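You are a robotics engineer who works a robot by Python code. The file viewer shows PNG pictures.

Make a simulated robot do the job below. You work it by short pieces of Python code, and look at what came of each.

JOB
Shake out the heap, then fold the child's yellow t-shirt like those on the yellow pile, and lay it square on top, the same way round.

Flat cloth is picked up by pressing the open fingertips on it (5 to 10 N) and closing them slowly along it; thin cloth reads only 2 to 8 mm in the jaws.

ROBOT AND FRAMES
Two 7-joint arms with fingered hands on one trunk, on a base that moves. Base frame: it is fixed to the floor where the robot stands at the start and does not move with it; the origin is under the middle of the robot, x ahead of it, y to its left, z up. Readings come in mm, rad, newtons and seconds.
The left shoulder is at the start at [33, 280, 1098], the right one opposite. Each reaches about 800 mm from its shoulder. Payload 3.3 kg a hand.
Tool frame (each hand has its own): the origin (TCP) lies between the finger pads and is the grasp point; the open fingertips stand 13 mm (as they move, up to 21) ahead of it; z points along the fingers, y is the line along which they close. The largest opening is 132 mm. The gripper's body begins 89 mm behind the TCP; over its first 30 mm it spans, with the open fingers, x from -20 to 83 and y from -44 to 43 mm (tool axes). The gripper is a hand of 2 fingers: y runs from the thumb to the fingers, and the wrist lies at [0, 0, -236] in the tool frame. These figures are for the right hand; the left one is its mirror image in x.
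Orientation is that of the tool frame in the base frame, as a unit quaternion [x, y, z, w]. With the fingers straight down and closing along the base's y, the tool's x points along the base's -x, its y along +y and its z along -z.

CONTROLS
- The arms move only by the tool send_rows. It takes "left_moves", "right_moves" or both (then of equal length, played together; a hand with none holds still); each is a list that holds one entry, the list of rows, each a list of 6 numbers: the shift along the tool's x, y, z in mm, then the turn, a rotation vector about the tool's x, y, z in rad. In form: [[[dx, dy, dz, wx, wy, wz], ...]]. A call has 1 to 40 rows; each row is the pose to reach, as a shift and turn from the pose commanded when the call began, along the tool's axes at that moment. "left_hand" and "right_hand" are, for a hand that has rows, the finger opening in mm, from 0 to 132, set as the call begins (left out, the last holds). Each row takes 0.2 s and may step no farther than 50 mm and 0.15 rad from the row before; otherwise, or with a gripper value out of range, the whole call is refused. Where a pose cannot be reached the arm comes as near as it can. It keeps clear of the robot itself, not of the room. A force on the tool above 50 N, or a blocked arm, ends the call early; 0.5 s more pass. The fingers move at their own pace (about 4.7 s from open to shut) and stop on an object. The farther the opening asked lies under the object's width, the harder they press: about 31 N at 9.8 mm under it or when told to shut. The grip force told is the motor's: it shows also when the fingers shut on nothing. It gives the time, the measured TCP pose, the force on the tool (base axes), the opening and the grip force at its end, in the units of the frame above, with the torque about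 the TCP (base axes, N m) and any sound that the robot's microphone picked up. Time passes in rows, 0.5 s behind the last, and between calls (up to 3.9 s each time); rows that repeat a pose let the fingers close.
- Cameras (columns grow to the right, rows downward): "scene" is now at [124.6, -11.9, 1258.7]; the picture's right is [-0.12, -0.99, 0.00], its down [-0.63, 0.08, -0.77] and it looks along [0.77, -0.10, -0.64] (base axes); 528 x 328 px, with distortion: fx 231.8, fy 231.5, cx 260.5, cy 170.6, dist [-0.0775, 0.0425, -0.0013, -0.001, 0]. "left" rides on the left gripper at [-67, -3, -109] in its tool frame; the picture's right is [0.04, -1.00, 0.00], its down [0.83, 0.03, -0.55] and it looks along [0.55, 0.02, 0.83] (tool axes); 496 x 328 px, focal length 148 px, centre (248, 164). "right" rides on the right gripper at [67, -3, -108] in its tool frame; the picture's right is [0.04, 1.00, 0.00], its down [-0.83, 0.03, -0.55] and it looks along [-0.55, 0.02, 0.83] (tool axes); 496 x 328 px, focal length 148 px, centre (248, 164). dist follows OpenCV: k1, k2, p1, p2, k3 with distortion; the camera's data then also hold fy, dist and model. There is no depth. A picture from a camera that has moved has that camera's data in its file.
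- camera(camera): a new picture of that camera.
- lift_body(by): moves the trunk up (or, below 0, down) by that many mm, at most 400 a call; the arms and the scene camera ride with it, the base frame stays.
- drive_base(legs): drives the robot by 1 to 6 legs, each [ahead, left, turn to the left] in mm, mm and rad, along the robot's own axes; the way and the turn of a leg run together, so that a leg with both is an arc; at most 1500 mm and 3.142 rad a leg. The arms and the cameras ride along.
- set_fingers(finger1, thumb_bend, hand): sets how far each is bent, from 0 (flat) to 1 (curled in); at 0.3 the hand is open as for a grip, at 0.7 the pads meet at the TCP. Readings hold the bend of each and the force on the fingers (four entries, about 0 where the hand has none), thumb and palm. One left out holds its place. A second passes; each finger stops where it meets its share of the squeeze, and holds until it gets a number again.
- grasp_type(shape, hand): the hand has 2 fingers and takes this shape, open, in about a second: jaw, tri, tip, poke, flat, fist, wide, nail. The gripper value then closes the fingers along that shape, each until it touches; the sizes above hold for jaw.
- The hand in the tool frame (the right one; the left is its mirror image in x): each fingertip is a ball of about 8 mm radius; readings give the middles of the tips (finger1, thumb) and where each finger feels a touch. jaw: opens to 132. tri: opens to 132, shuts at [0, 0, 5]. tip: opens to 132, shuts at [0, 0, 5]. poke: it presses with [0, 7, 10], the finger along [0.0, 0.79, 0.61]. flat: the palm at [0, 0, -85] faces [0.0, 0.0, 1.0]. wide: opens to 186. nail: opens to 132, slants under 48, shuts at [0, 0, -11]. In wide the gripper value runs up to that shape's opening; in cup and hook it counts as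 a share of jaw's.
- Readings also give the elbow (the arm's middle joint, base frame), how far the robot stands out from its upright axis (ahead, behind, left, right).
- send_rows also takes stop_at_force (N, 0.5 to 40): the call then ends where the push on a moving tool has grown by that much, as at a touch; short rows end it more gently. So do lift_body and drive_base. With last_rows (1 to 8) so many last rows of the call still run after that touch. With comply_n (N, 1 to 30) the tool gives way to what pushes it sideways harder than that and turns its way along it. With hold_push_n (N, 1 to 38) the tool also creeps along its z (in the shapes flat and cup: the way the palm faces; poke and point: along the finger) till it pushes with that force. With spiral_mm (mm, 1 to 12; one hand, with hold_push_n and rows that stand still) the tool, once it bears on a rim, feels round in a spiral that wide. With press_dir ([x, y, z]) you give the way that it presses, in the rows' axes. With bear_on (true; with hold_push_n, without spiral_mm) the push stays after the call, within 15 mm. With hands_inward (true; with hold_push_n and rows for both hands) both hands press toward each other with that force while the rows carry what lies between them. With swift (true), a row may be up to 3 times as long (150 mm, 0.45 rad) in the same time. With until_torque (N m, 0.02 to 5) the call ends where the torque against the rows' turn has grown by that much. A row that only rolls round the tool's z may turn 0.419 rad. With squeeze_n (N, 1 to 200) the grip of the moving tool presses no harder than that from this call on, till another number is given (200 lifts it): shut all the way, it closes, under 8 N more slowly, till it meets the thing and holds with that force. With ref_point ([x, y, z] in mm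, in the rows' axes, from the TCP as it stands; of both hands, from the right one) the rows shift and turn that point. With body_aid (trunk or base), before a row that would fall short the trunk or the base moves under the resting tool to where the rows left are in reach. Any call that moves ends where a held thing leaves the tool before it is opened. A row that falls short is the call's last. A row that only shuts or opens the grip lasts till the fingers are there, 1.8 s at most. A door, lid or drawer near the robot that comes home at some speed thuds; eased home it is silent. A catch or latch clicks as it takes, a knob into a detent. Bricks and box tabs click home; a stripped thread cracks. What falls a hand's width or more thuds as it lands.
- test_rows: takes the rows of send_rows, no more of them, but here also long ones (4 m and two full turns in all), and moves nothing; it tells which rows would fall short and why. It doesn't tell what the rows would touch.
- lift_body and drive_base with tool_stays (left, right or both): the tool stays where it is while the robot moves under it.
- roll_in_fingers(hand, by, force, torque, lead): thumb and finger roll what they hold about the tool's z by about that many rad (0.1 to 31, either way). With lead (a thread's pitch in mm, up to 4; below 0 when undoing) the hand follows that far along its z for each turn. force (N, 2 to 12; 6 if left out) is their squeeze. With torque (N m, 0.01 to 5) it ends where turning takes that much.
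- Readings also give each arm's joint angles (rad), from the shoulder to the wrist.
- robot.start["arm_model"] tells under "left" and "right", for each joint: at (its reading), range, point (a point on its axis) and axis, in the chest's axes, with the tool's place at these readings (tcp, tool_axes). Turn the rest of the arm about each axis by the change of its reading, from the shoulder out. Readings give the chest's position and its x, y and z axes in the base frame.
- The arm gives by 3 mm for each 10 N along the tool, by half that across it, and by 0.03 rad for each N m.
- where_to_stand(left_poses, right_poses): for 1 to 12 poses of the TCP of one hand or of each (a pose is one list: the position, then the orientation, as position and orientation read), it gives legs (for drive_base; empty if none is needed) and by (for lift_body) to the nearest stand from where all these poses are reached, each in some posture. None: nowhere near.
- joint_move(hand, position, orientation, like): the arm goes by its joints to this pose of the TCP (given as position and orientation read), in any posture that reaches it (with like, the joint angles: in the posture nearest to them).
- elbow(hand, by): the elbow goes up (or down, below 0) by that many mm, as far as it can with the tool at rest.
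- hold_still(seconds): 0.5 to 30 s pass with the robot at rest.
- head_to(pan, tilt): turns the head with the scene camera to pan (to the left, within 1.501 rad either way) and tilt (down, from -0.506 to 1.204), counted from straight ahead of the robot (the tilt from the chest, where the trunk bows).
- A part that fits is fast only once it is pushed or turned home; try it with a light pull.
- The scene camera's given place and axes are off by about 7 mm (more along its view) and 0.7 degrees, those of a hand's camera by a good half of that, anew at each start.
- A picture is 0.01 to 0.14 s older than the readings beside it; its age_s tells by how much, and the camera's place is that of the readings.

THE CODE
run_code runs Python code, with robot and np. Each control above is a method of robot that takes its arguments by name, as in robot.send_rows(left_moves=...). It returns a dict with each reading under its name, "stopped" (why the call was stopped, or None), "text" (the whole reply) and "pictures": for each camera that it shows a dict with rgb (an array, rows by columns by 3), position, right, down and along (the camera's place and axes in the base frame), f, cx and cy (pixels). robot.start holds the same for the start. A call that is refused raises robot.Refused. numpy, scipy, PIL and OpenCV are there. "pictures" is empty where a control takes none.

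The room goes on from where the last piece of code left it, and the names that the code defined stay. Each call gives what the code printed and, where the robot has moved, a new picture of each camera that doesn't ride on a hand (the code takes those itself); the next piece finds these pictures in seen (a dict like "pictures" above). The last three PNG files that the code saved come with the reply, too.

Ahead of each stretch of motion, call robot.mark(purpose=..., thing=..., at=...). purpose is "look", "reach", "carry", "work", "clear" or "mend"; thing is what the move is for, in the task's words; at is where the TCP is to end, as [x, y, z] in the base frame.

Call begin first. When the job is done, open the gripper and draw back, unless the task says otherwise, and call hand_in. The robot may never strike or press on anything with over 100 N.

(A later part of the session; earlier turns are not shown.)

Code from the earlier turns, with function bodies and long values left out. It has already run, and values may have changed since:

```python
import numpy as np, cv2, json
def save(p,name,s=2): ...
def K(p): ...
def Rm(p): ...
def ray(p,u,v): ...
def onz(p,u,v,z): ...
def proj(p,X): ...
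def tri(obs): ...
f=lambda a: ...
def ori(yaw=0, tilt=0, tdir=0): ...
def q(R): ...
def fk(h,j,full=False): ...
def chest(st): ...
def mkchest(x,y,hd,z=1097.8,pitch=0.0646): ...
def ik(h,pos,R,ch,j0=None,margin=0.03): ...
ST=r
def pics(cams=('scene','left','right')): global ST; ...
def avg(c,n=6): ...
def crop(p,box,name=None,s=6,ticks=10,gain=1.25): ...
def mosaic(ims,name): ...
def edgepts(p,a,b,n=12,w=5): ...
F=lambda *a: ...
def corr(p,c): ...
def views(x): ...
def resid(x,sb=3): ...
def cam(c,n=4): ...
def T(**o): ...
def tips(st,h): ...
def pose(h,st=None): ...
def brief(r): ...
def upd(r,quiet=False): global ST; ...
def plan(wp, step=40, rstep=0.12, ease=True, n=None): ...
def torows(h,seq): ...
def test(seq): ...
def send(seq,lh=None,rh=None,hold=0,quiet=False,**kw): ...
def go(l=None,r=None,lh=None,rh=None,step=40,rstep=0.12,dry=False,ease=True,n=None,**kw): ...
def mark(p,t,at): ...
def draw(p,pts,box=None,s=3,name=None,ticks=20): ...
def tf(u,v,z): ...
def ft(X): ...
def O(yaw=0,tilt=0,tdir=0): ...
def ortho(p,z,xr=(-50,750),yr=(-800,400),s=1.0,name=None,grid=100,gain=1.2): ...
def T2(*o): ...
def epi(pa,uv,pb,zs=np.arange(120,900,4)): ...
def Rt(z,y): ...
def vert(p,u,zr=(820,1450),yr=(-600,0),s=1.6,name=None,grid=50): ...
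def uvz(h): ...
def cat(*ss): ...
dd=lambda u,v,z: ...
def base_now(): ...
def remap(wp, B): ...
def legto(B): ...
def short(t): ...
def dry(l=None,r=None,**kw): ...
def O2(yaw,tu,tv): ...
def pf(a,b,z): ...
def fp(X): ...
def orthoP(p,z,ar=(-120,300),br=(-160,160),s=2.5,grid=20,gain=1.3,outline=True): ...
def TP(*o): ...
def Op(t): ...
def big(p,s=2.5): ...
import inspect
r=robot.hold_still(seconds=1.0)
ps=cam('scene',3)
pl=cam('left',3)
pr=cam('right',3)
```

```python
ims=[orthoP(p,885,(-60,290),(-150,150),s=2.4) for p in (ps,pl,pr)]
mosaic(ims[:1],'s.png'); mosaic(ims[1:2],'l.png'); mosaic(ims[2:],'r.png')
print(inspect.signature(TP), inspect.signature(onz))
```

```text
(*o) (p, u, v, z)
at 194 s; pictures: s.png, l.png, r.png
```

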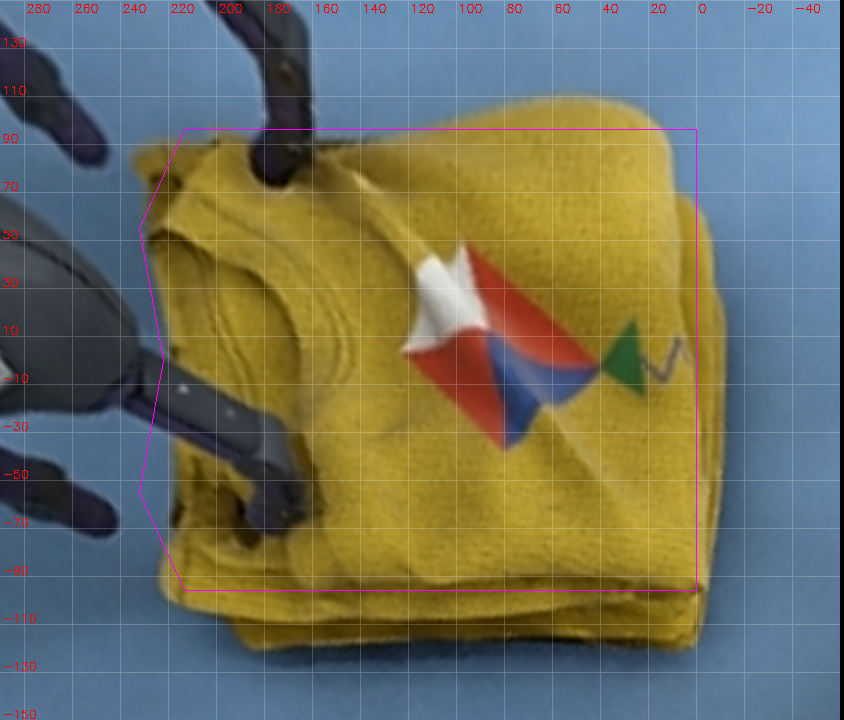

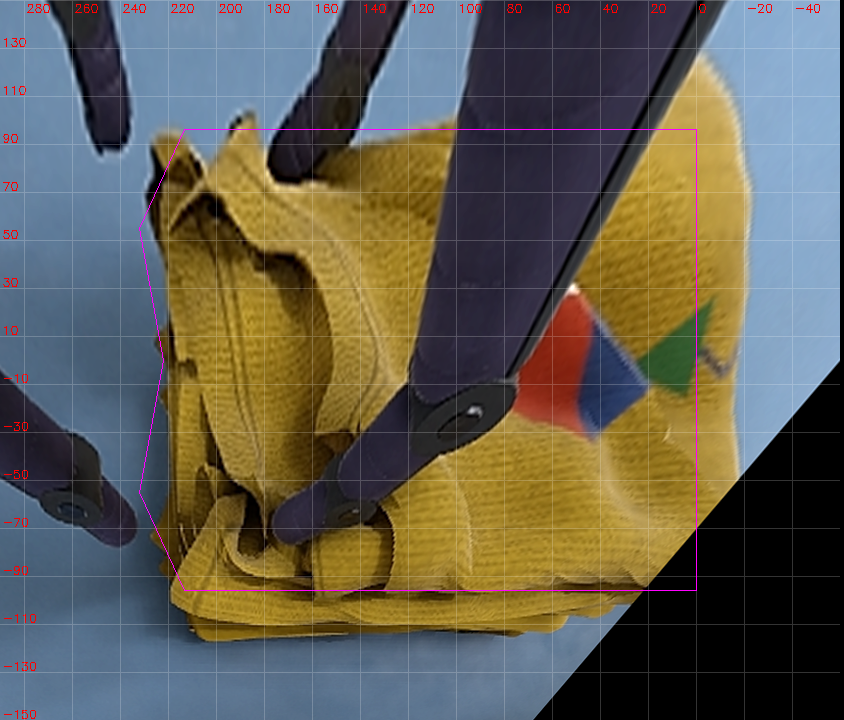

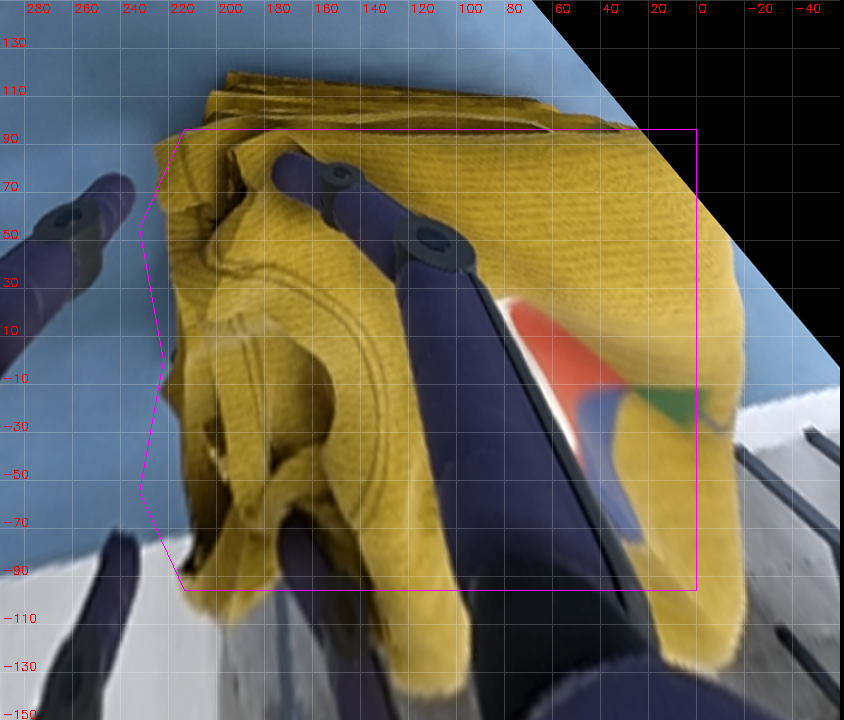

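```python
im=crop(pl,(0,95,270,290),'l.png',s=4.5)
im=crop(pr,(220,95,496,290),'r.png',s=4.5)
```

```text
at 194 s; pictures: l.png, r.png
```

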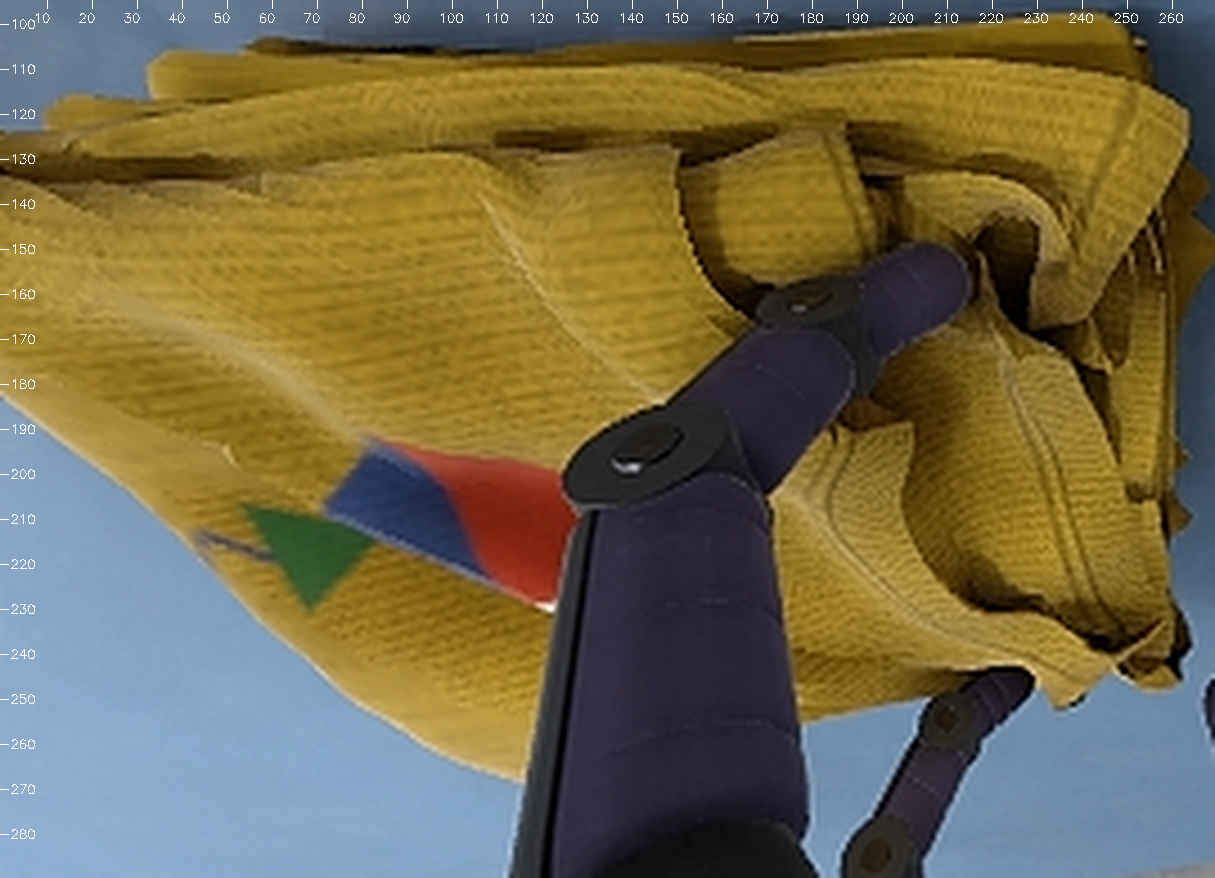

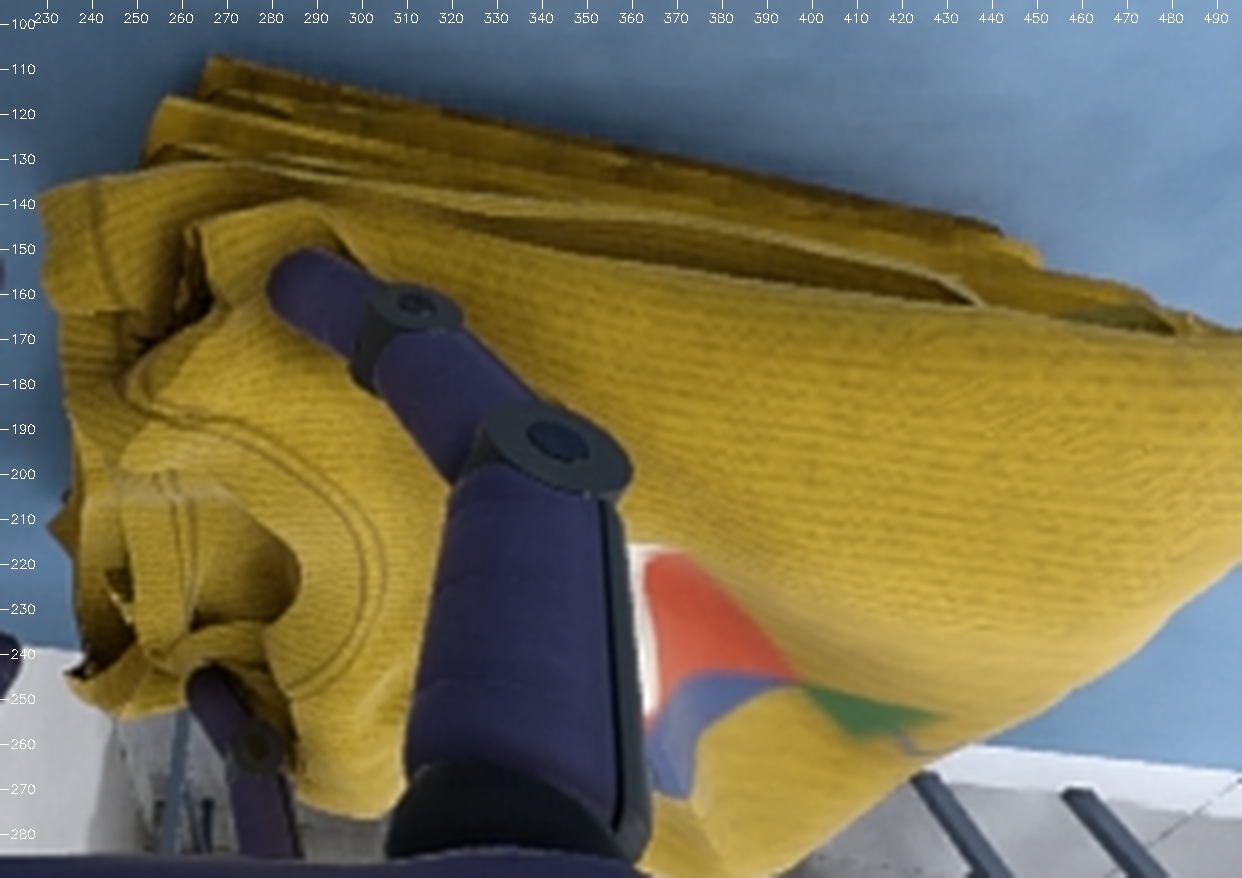

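```python
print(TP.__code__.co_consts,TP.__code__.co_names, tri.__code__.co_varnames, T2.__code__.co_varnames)
def t3(*o):
    try: return TP(*o)
    except Exception as e: return repr(e)
print('kite tip',t3((ps,311,143.7),(pl,83,214.5),(pr,397.5,246.5)))
print('green near',t3((ps,317,154),(pl,54,207),(pr,409,259)))
print('green far',t3((ps,323.5,140),(pl,68.5,230.5),(pr,429,254)))
print('kite near vertex',t3((ps,282,146.5),(pl,82,192)))
print('kite far vertex',t3((ps,298.5,110.5),(pr,364,218)))
print('shoulder seam near end',t3((ps,225,147),(pl,187,123)))
print('hem corner near',t3((ps,198.5,131),(pl,263.5,119)))
print('hem corner far',t3((ps,251,70),(pr,228,138)))
print('shoulder corner far',t3((ps,268,74),(pr,263,144)))
```

```text
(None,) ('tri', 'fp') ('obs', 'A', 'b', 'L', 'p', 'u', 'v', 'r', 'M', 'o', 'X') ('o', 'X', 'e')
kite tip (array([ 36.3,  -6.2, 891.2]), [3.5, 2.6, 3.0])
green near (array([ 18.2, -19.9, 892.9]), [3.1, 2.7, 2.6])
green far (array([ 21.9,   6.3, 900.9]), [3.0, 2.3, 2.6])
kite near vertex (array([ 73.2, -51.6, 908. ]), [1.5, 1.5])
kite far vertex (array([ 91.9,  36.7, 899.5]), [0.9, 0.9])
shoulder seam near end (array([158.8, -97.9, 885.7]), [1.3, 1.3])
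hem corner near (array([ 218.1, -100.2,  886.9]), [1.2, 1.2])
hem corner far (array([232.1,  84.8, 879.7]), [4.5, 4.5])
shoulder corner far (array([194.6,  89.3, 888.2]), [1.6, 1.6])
at 194 s; pictures: none, as the robot has not moved
```

```python
L=[(pf(208,-69,915),Op(0.06)),(pf(195,-74,935),Op(0.04)),(pf(150,-84,940),Op(0.0))]
R=[(pf(209,78,918),Op(0.2)),(pf(195,85,965),Op(0.22)),(pf(130,95,1020),Op(0.2))]
d=dry(l=L,r=R,step=22); print(d)
if d=='OK':
    mark('reach','yellow t-shirt',pf(150,-84,940))
    go(l=L,r=R,lh=36,rh=80,step=22)
    ps=cam('scene',3); pl=cam('left',3); pr=cam('right',3)
    im=crop(pl,(110,110,340,290),'l.png',s=5.5)
    im=crop(pr,(140,130,380,310),'r.png',s=5)
    im=crop(ps,(180,45,370,220),'s.png',s=6)
```

```text
OK
t=197.0 stopped=None base=[255.0, 104.8, 0.471] chestz=1119
 left p=[513.4, 273.9, 939.5] F=[0.3, 0.1, 0.5] gap=35.8 grip=0.1 j=[2.26, -0.04, -1.78, 1.82, -1.17, 0.55, 1.31]
 right p=[686.6, 225.0, 1019.6] F=[-0.4, 0.1, 0.0] gap=78.6 grip=0.0 j=[2.4, 0.15, -2.02, 1.49, -1.08, 0.7, -1.11]
 left joints allow a turn about the tool's z of: [4.712, -1.745]
 right joints allow a turn about the tool's z of: [4.189, -2.269]
at 197 s; pictures: scene, l.png, r.png, s.png
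```

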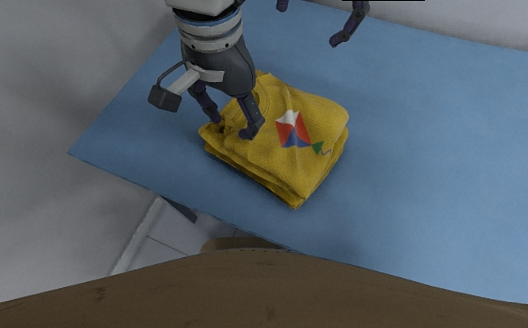

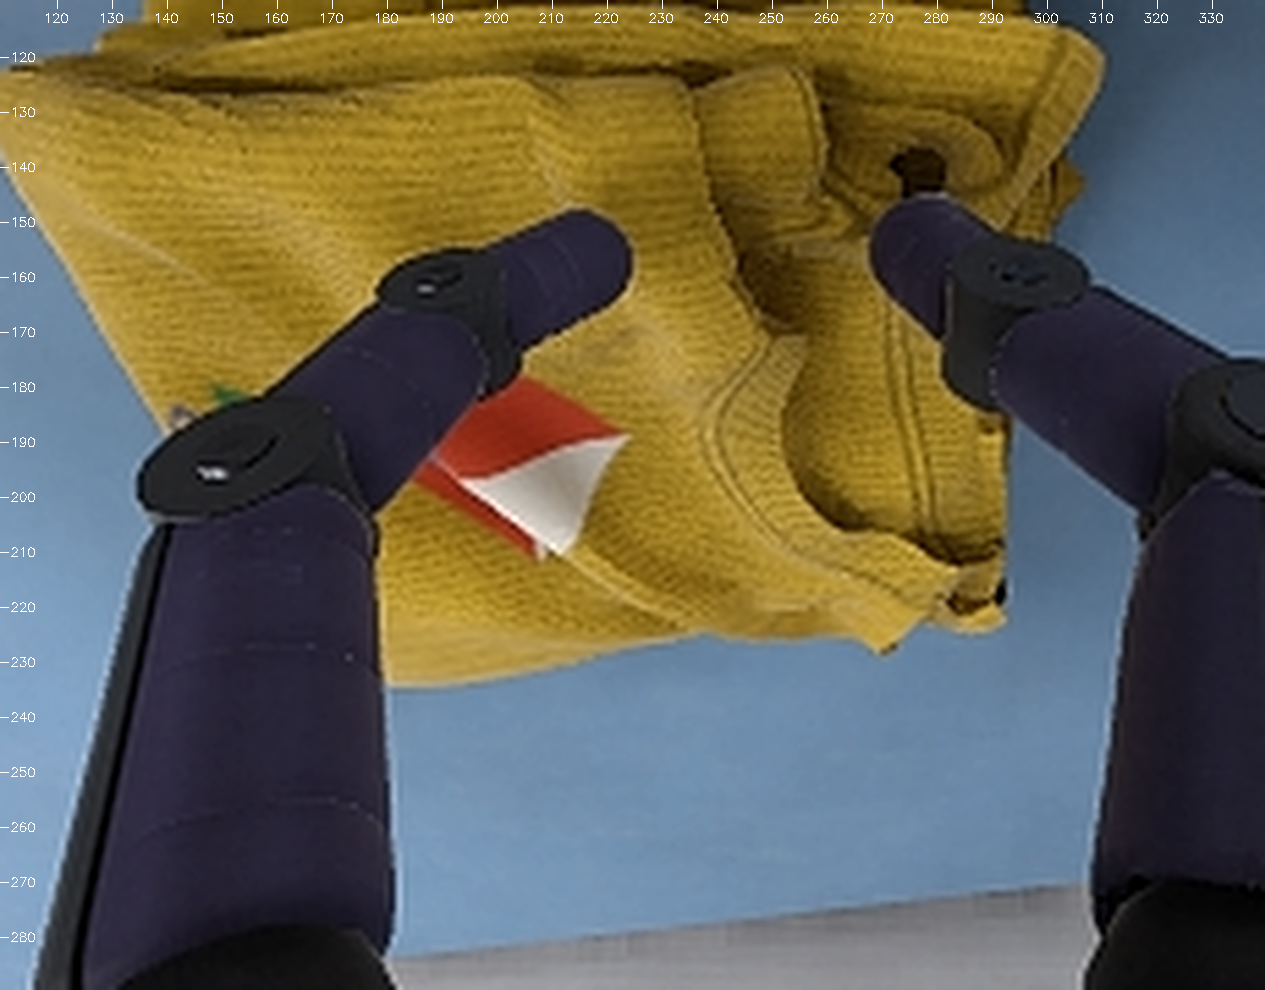

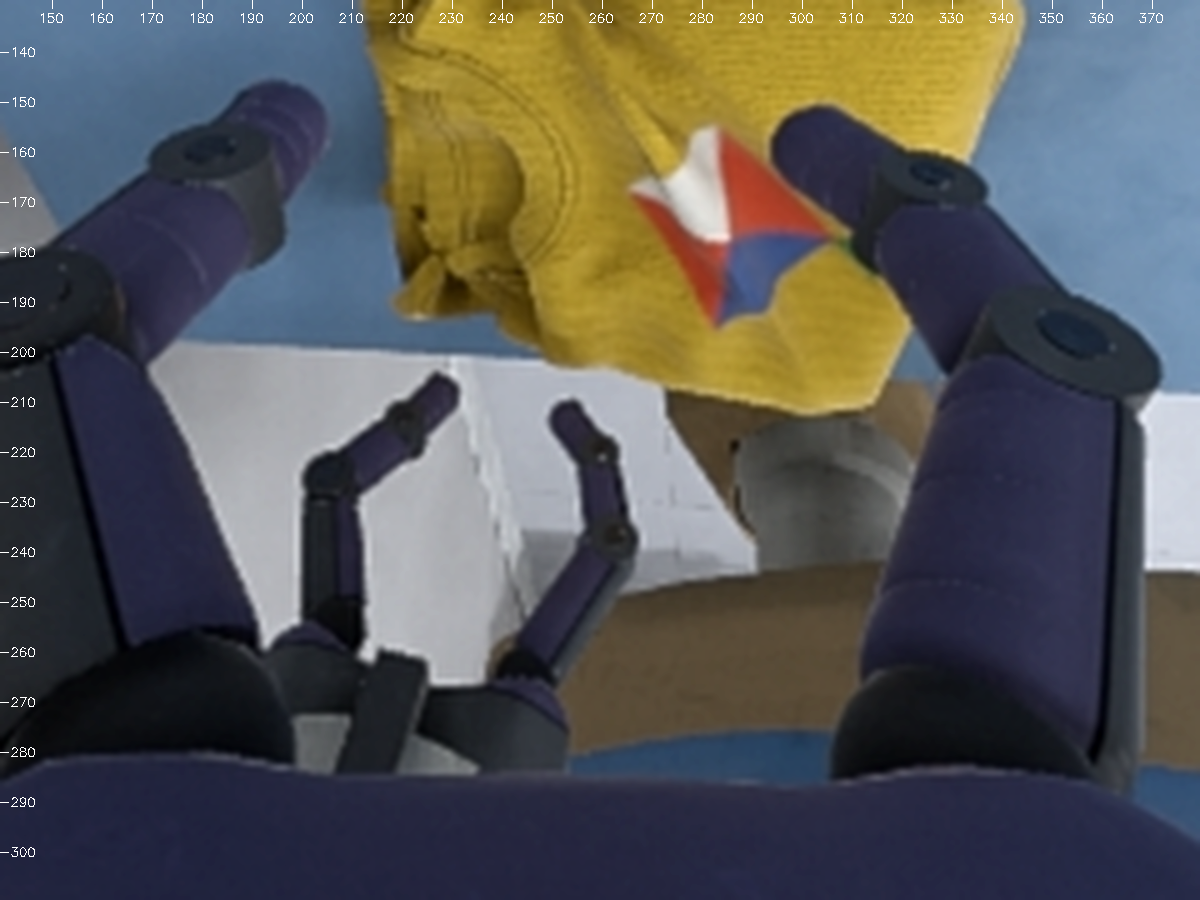

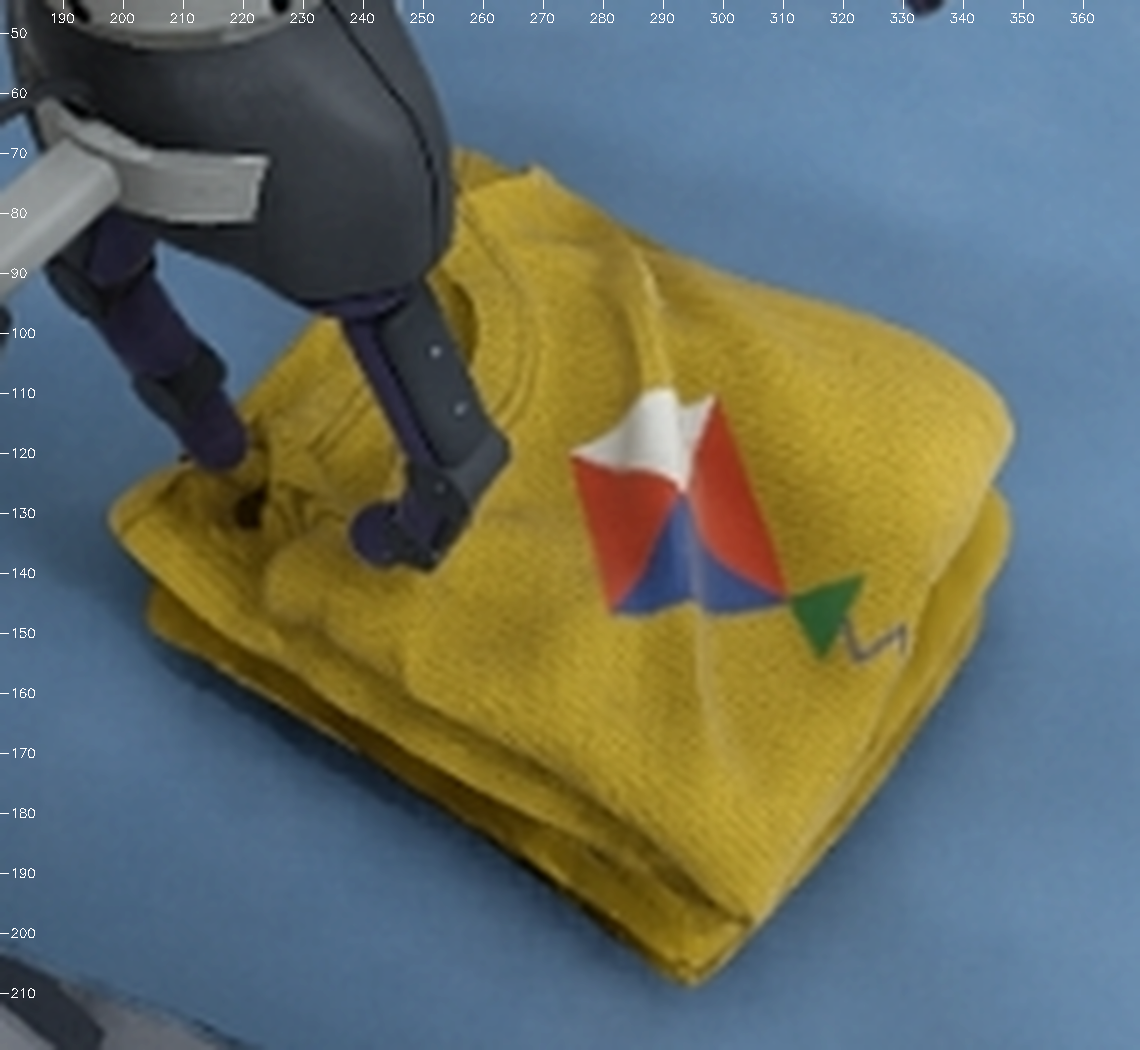

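```python
pl=cam('left',6)
im=crop(pl,(195,105,320,200),'l.png',s=10,gain=1.5)
mosaic([orthoP(pl,888,(60,250),(-130,20),s=5.5,gain=1.5)],'r.png')
mosaic([orthoP(pr,890,(-40,260),(-140,140),s=3.2,gain=1.0)],'s.png')
```

```text
at 197 s; pictures: l.png, r.png, s.png
```

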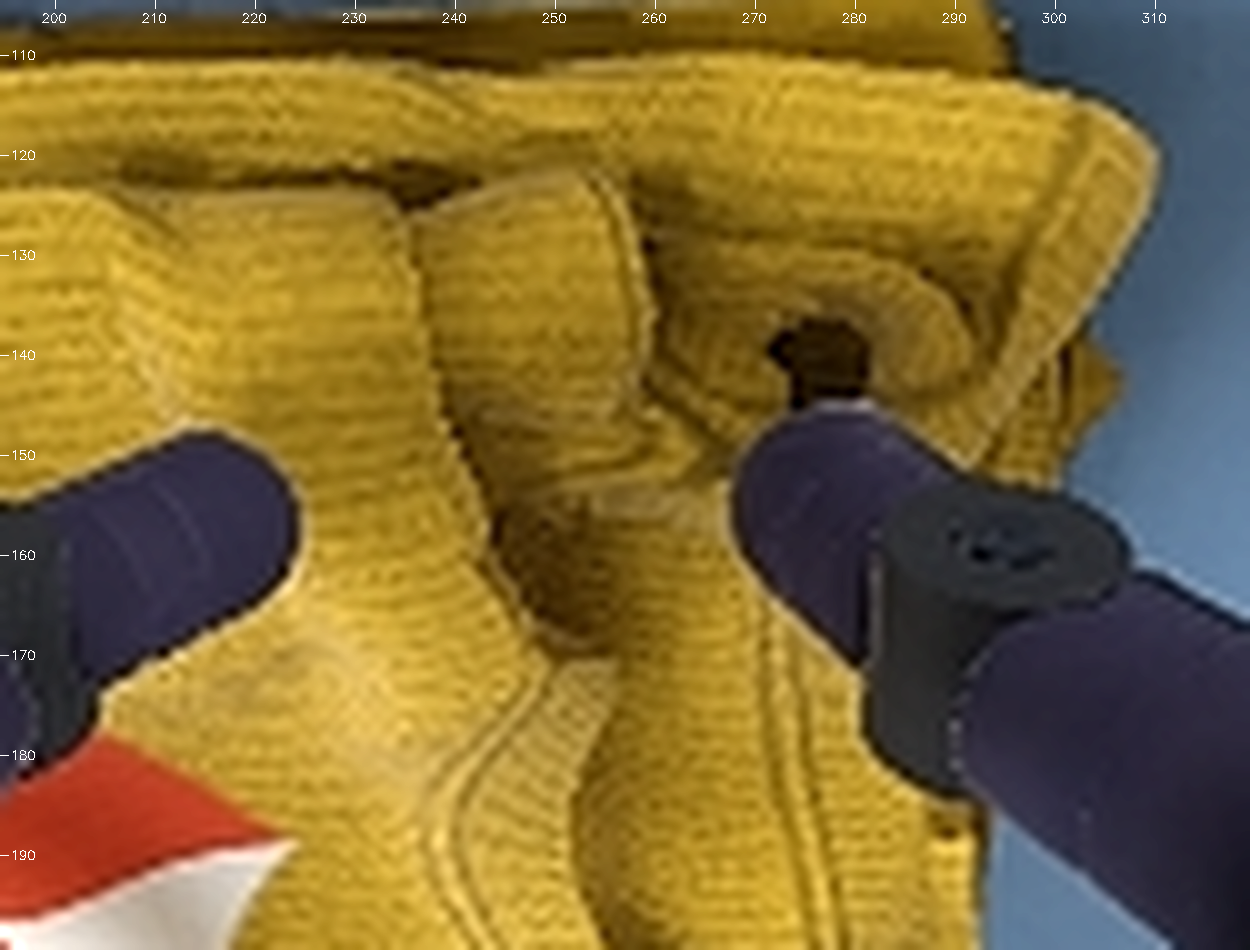

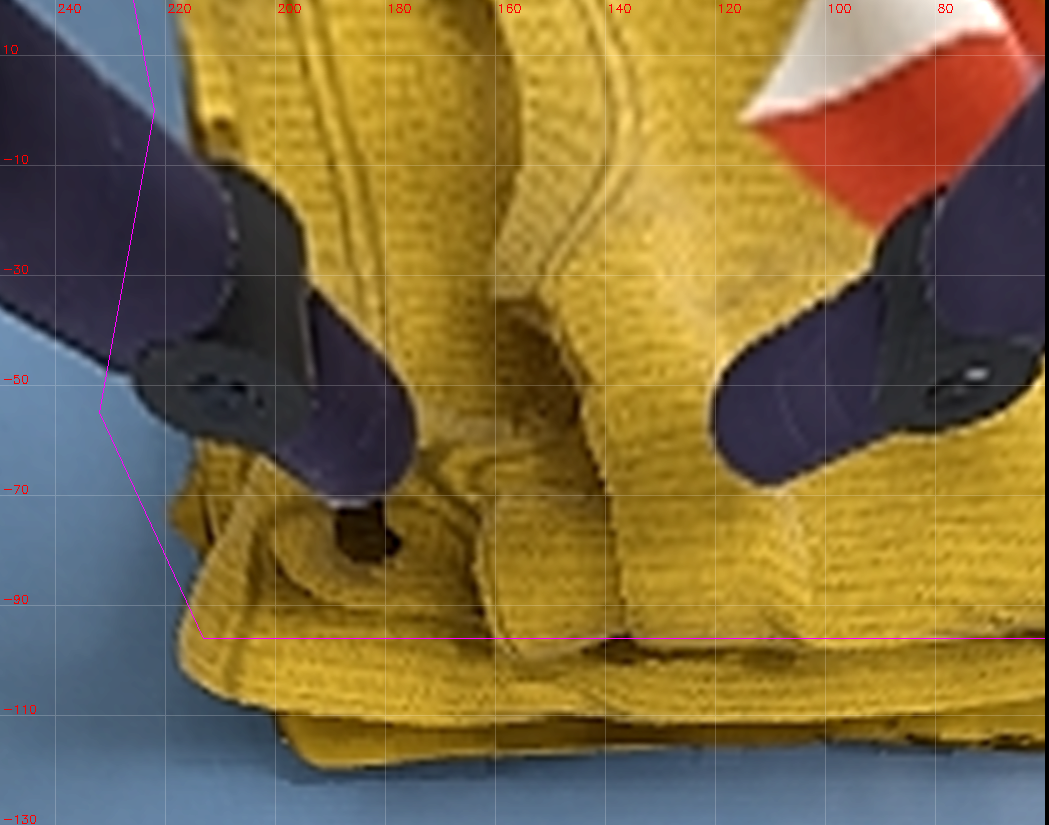

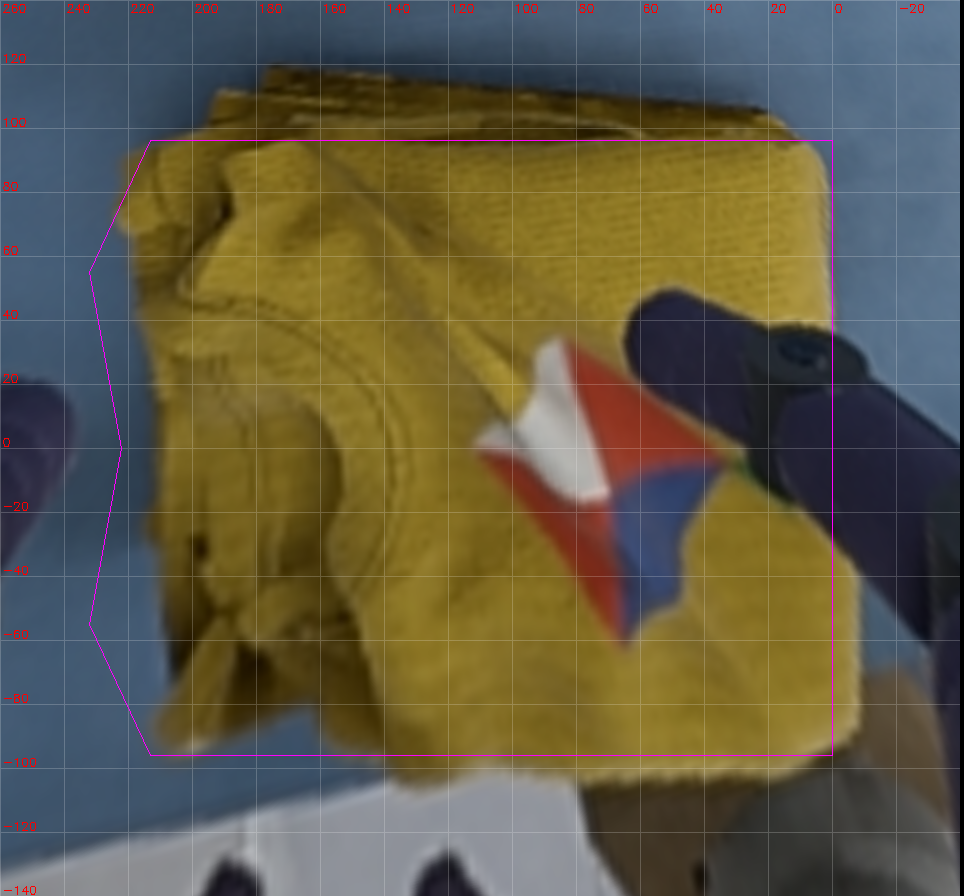

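```python
def tips(h):
    p,Rm=pose(h)
    Rm=Rm.as_matrix() if hasattr(Rm,'as_matrix') else np.array(Rm)
    return [np.round(fp(np.array(p)+Rm@np.array(t)),1) for t in ST[h+'_fingertips']]
print(tips('left'))
t=-0.08; half=53.5
def tcp_for(a,b,zc,t=t,half=half):
    # inner tip centre -> TCP
    return pf(a+half*np.cos(t)-5*np.sin(t), b, zc+half*np.sin(t)+5*np.cos(t))
L=[(tcp_for(152,-83,926),Op(t))]
L2=[(tcp_for(154,-83,881),Op(t))]
print(dry(l=L+L2+[(tcp_for(195,-83,881),Op(t)),(tcp_for(205,-83,930),Op(t))],step=10))
print(fp(L[0][0]),fp(L2[0][0]))
```

```text
[array([123.7, -82.2, 934. ]), array([176.8, -84.3, 934.3])]
OK
[205.5 -82.9 926.7] [207.6 -83.  881.7]
at 197 s; pictures: scene
```

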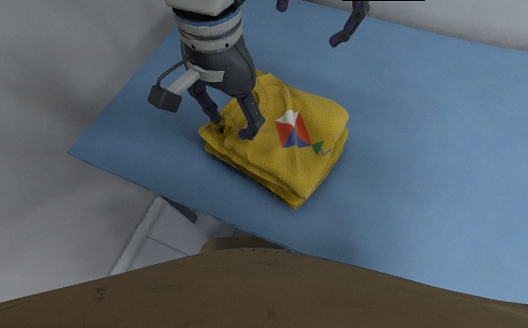

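```python
mark('reach','yellow t-shirt',tcp_for(154,-83,881))
go(l=[(tcp_for(153,-83,925),Op(t)),(tcp_for(154,-83,905),Op(t)),(tcp_for(154,-83,881),Op(t))],lh=90,step=9)
print(tips('left'),ST['left_finger forces'],ST['left_finger_gap'])
pl0=pl; ps0=ps; pr0=pr
ps=cam('scene',3); pl=cam('left',4); pr=cam('right',3)
im=crop(pl,(100,85,320,230),'l.png',s=5.5,gain=1.4)
im=crop(pr,(190,95,360,220),'r.png',s=6,gain=1.0)
im=crop(ps,(180,45,370,220),'s.png',s=6)
```

```text
t=199.9 stopped=None base=[255.0, 104.8, 0.471] chestz=1118
 left p=[523.2, 330.8, 881.6] F=[0.3, -0.2, 1.6] gap=88.7 grip=0.0 j=[2.11, 0.14, -1.93, 1.85, -1.08, 0.43, 1.14]
 right p=[685.9, 225.1, 1019.4] F=[-0.3, 0.1, -0.3] gap=78.6 grip=0.1 j=[2.4, 0.15, -2.02, 1.5, -1.08, 0.7, -1.11]
 left joints allow a turn about the tool's z of: [4.363, -1.92]
[array([154.2, -81.7, 881.2]), array([259.3, -85.1, 871.6])] [0.1, 0.0, 0.0, 0.0, 0.0, 0.0] 88.7
at 200 s; pictures: scene, l.png, r.png, s.png
```

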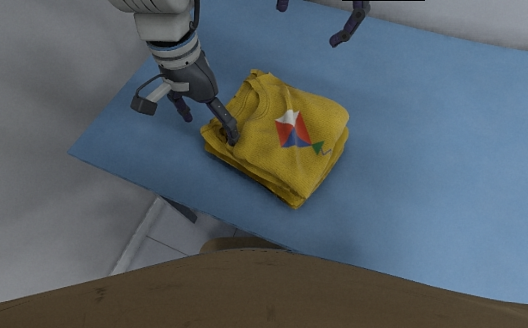

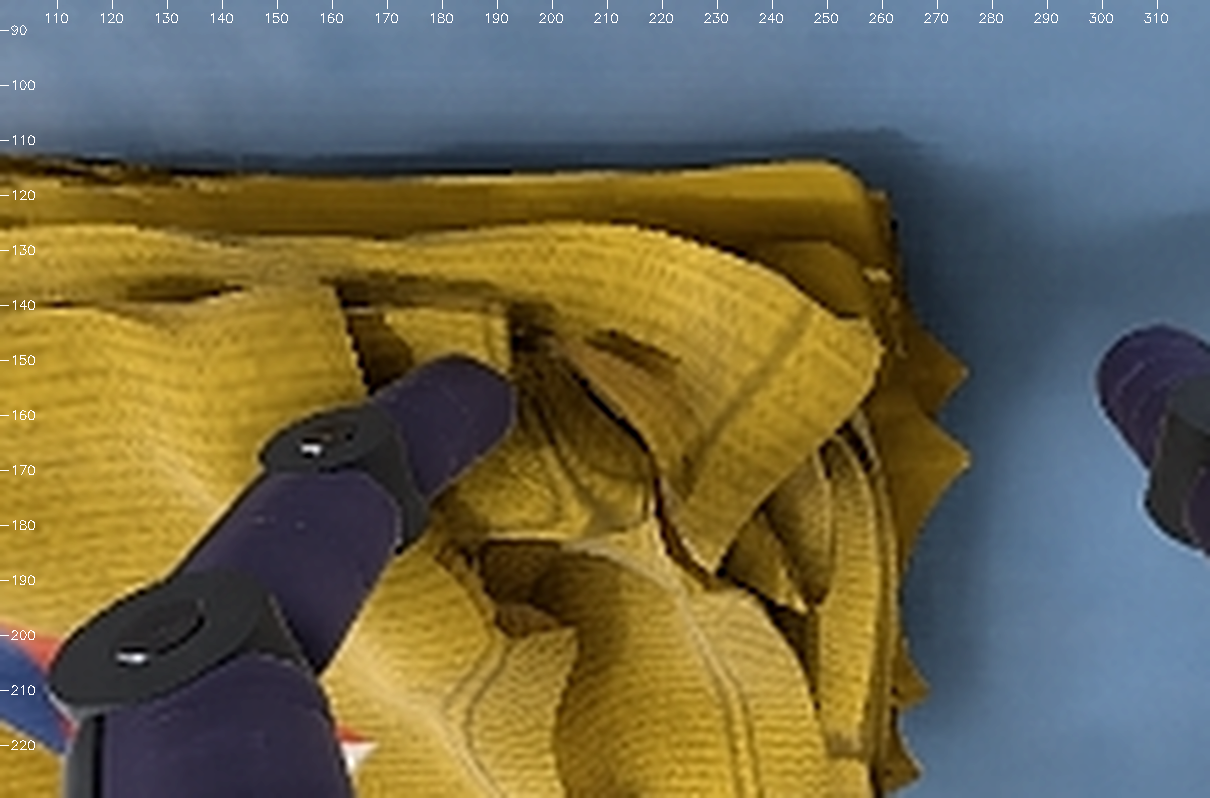

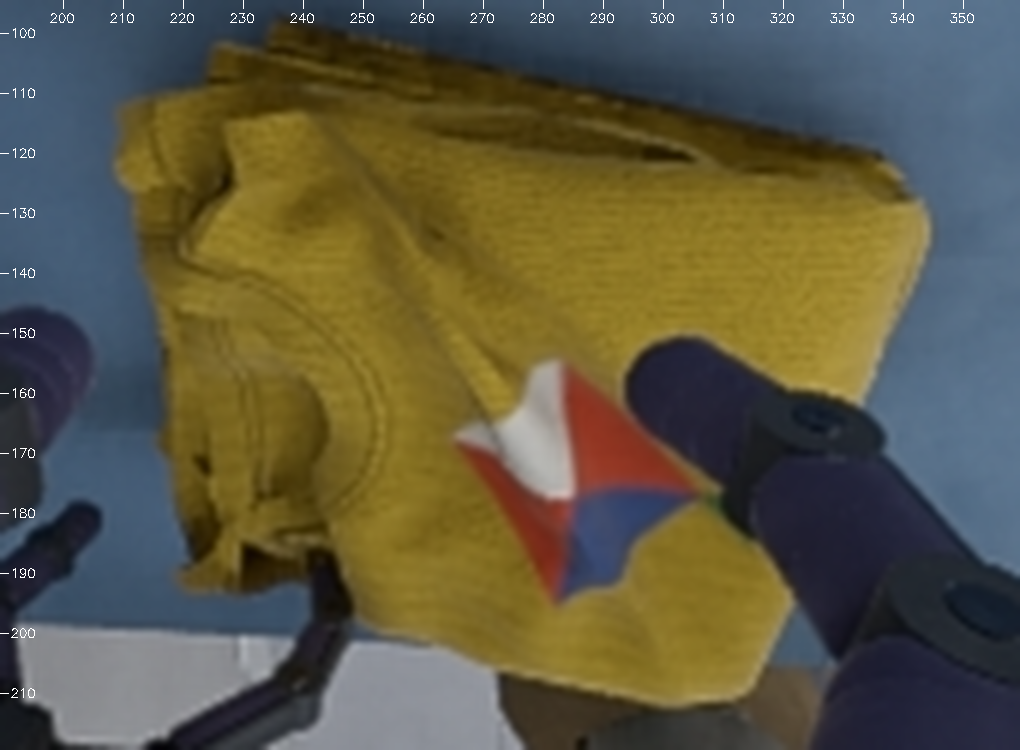

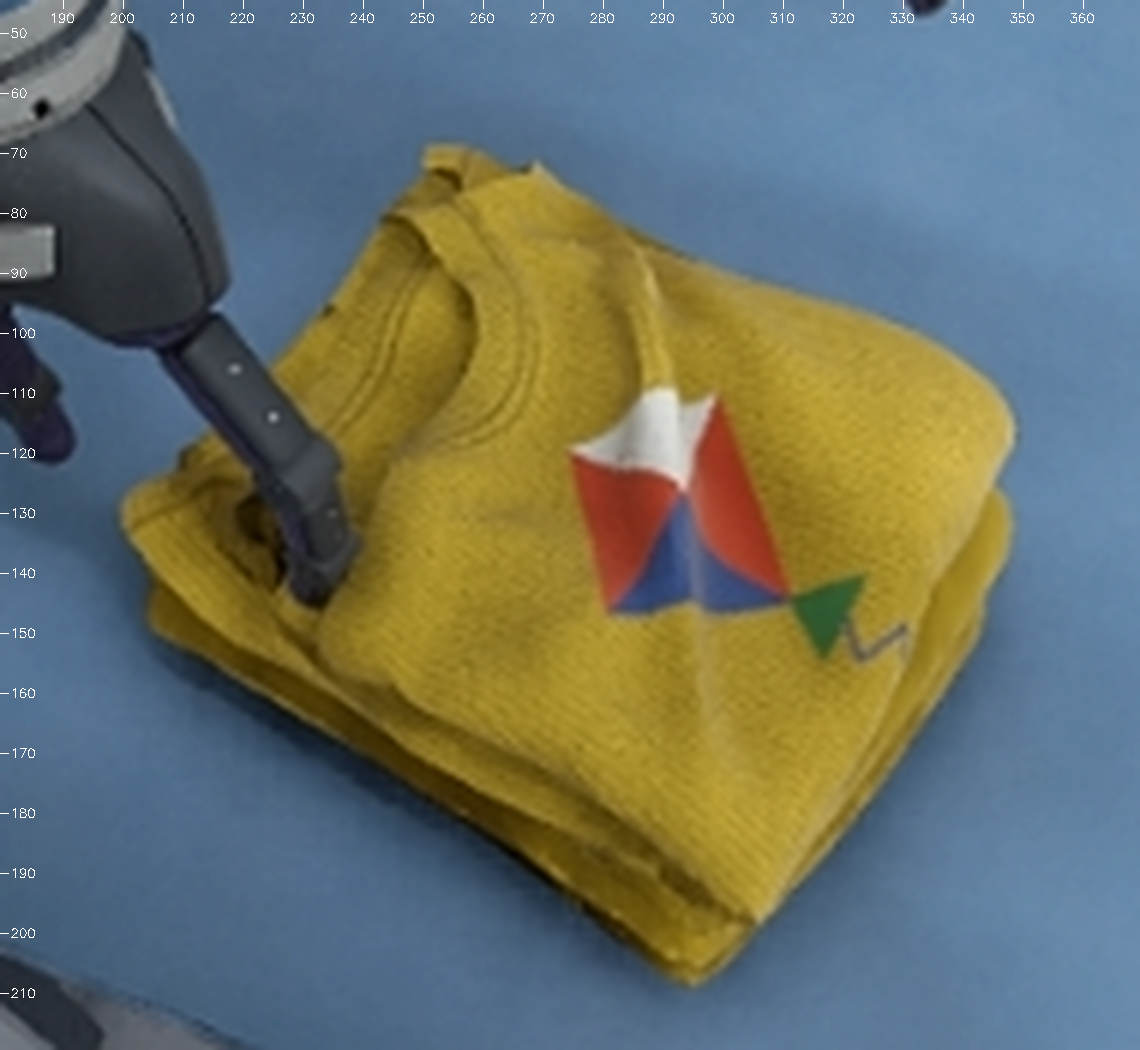

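```python
mark('work','yellow t-shirt',tcp_for(174,-83,880.5))
go(l=[(tcp_for(174,-83,880.5),Op(t))],n=6)
print(tips('left'),ST['left_finger forces'],ST['left_finger_gap'])
ps=cam('scene',3); pl=cam('left',4); pr=cam('right',3)
im=crop(pl,(70,85,290,230),'l.png',s=5.5,gain=1.4)
im=crop(pr,(190,95,360,220),'r.png',s=6,gain=1.0)
im=crop(ps,(180,45,370,220),'s.png',s=6)
```

```text
t=201.7 stopped=None base=[255.0, 104.8, 0.471] chestz=1118
 left p=[526.3, 350.9, 881.1] F=[0.0, -0.8, 0.4] gap=89.0 grip=0.1 j=[2.11, 0.18, -1.96, 1.83, -1.09, 0.43, 1.08]
 right p=[686.0, 225.0, 1019.4] F=[-0.3, -0.1, -0.3] gap=78.6 grip=0.1 j=[2.4, 0.15, -2.02, 1.5, -1.08, 0.7, -1.11]
 left joints allow a turn about the tool's z of: [4.363, -1.92]
[array([174.6, -81.8, 880.7]), array([279.6, -85.3, 871.1])] [0.1, 0.1, 0.0, 0.0, 0.0, 0.0] 89.0
at 202 s; pictures: scene, l.png, r.png, s.png
```

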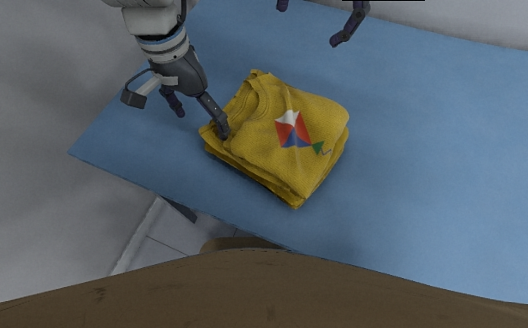

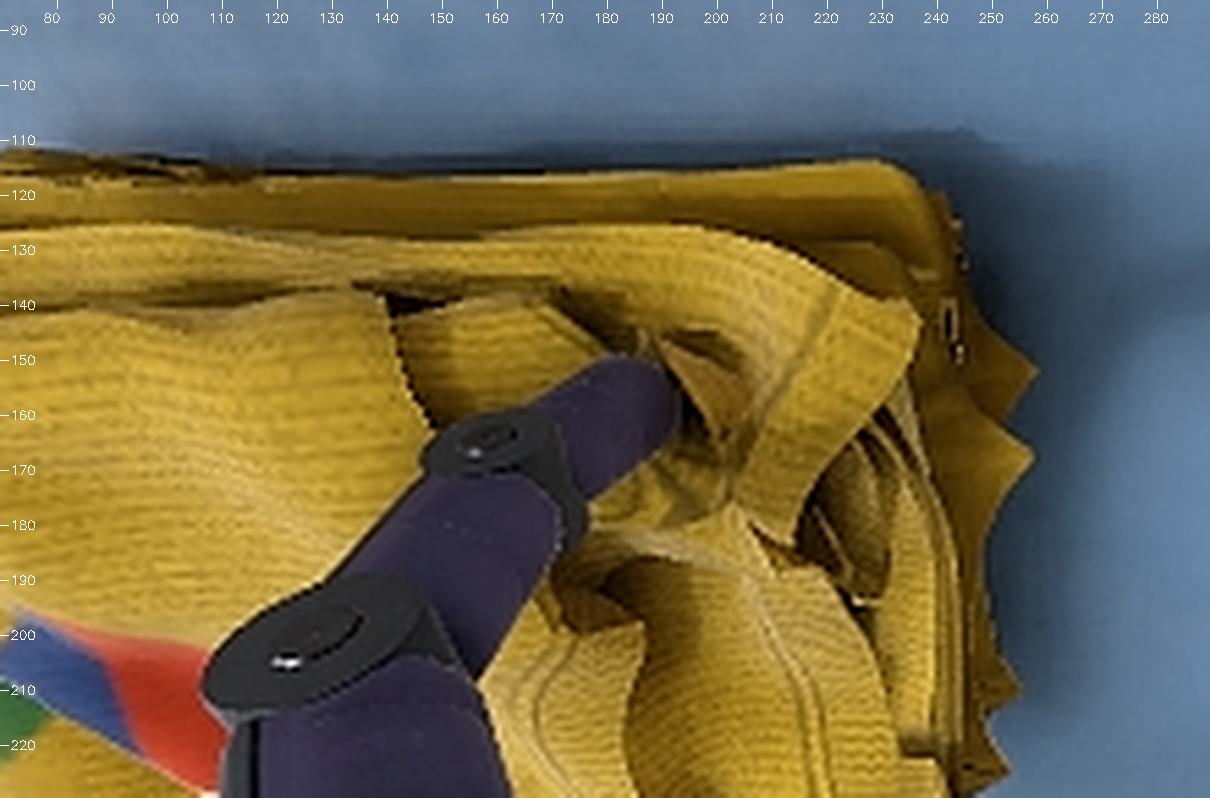

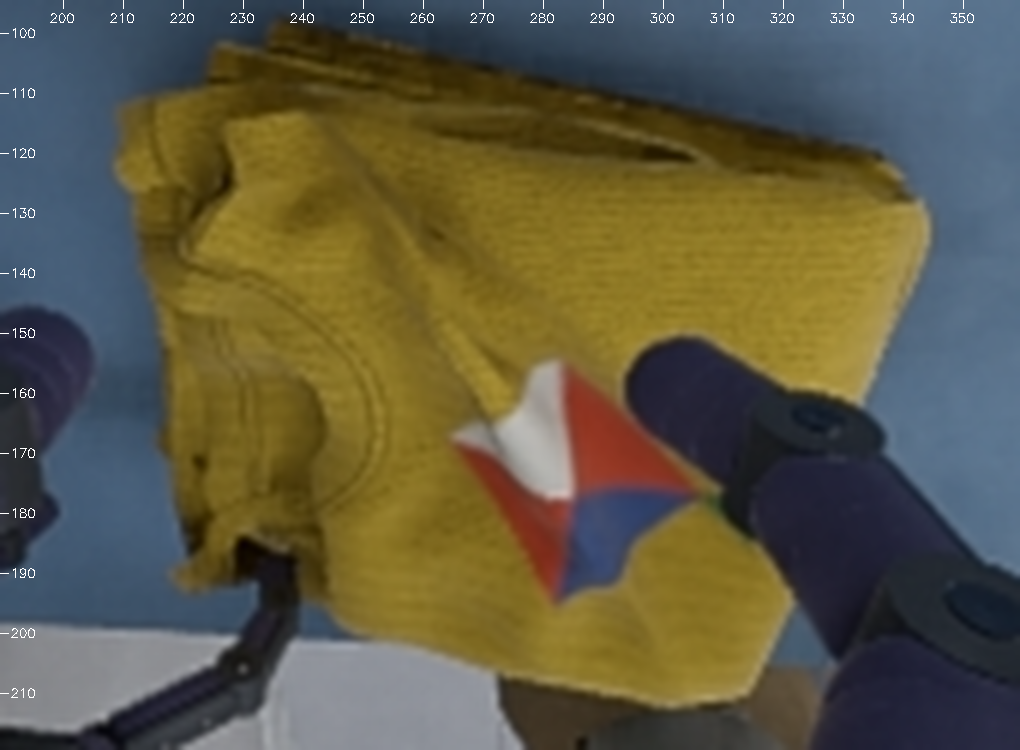

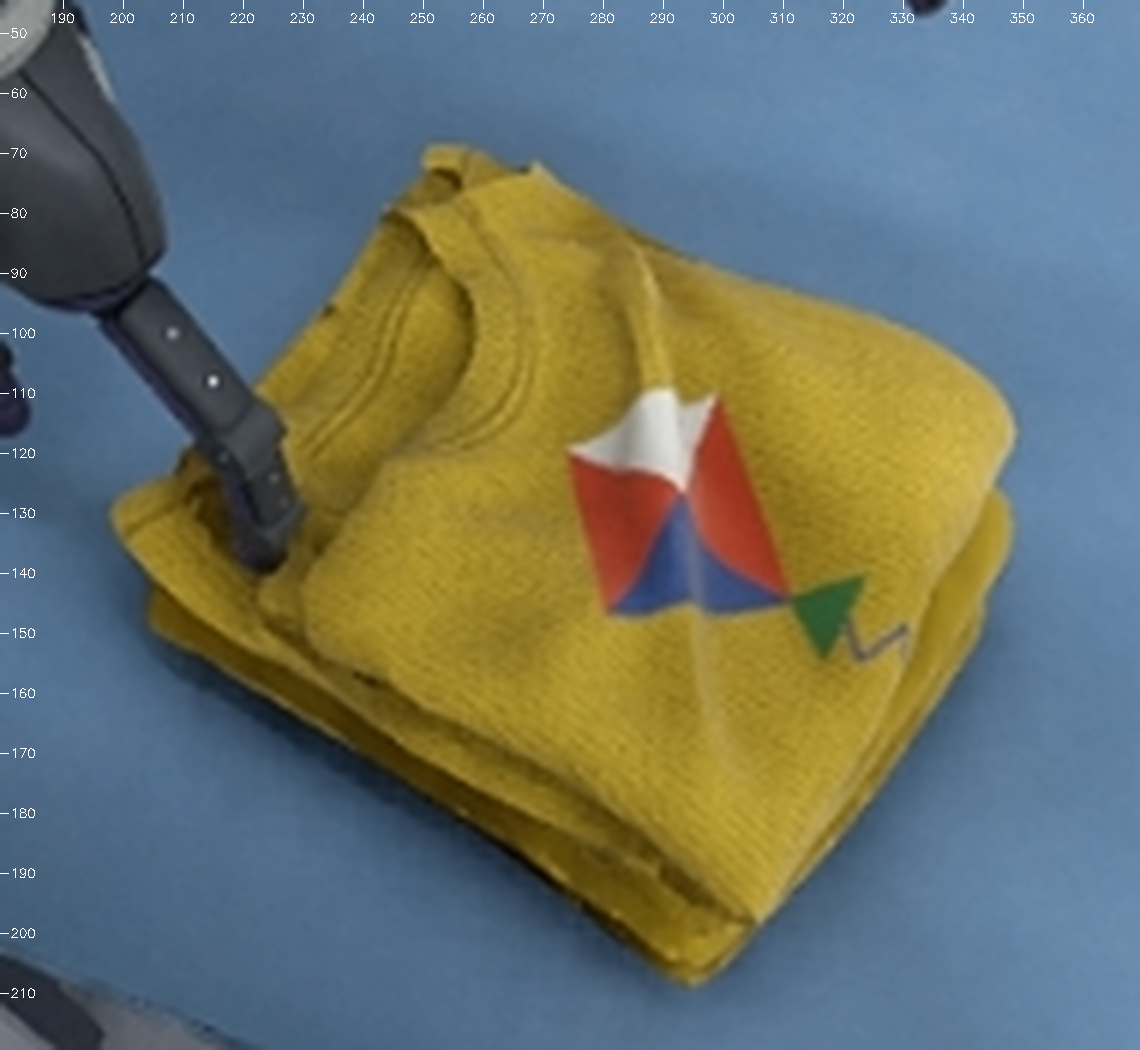

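```python
mark('work','yellow t-shirt',tcp_for(173,-84,875))
go(l=[(tcp_for(173,-84,875),Op(t))],n=3,hold=2)
print(tips('left'),ST['left_finger forces'],ST['left_finger_gap'],ST.get('left_mean force'))
pl=cam('left',5)
im=crop(pl,(120,110,250,210),'l.png',s=9,gain=1.5)
```

```text
t=203.0 stopped=None base=[255.0, 104.8, 0.471] chestz=1118
 left p=[525.7, 349.3, 876.8] F=[0.5, 0.6, 3.6] gap=90.2 grip=0.1 j=[2.1, 0.18, -1.96, 1.84, -1.08, 0.42, 1.08]
 right p=[685.9, 225.1, 1019.4] F=[-0.3, 0.1, -0.3] gap=78.6 grip=0.2 j=[2.4, 0.15, -2.02, 1.5, -1.08, 0.7, -1.11]
 left joints allow a turn about the tool's z of: [4.363, -1.92]
[array([172.9, -82.2, 876.6]), array([277.9, -85.6, 866.6])] [0.0, 0.0, 0.0, 0.0, 0.0, 0.0] 90.2 [0.92, 0.45, 3.34]
at 203 s; pictures: scene, l.png
```

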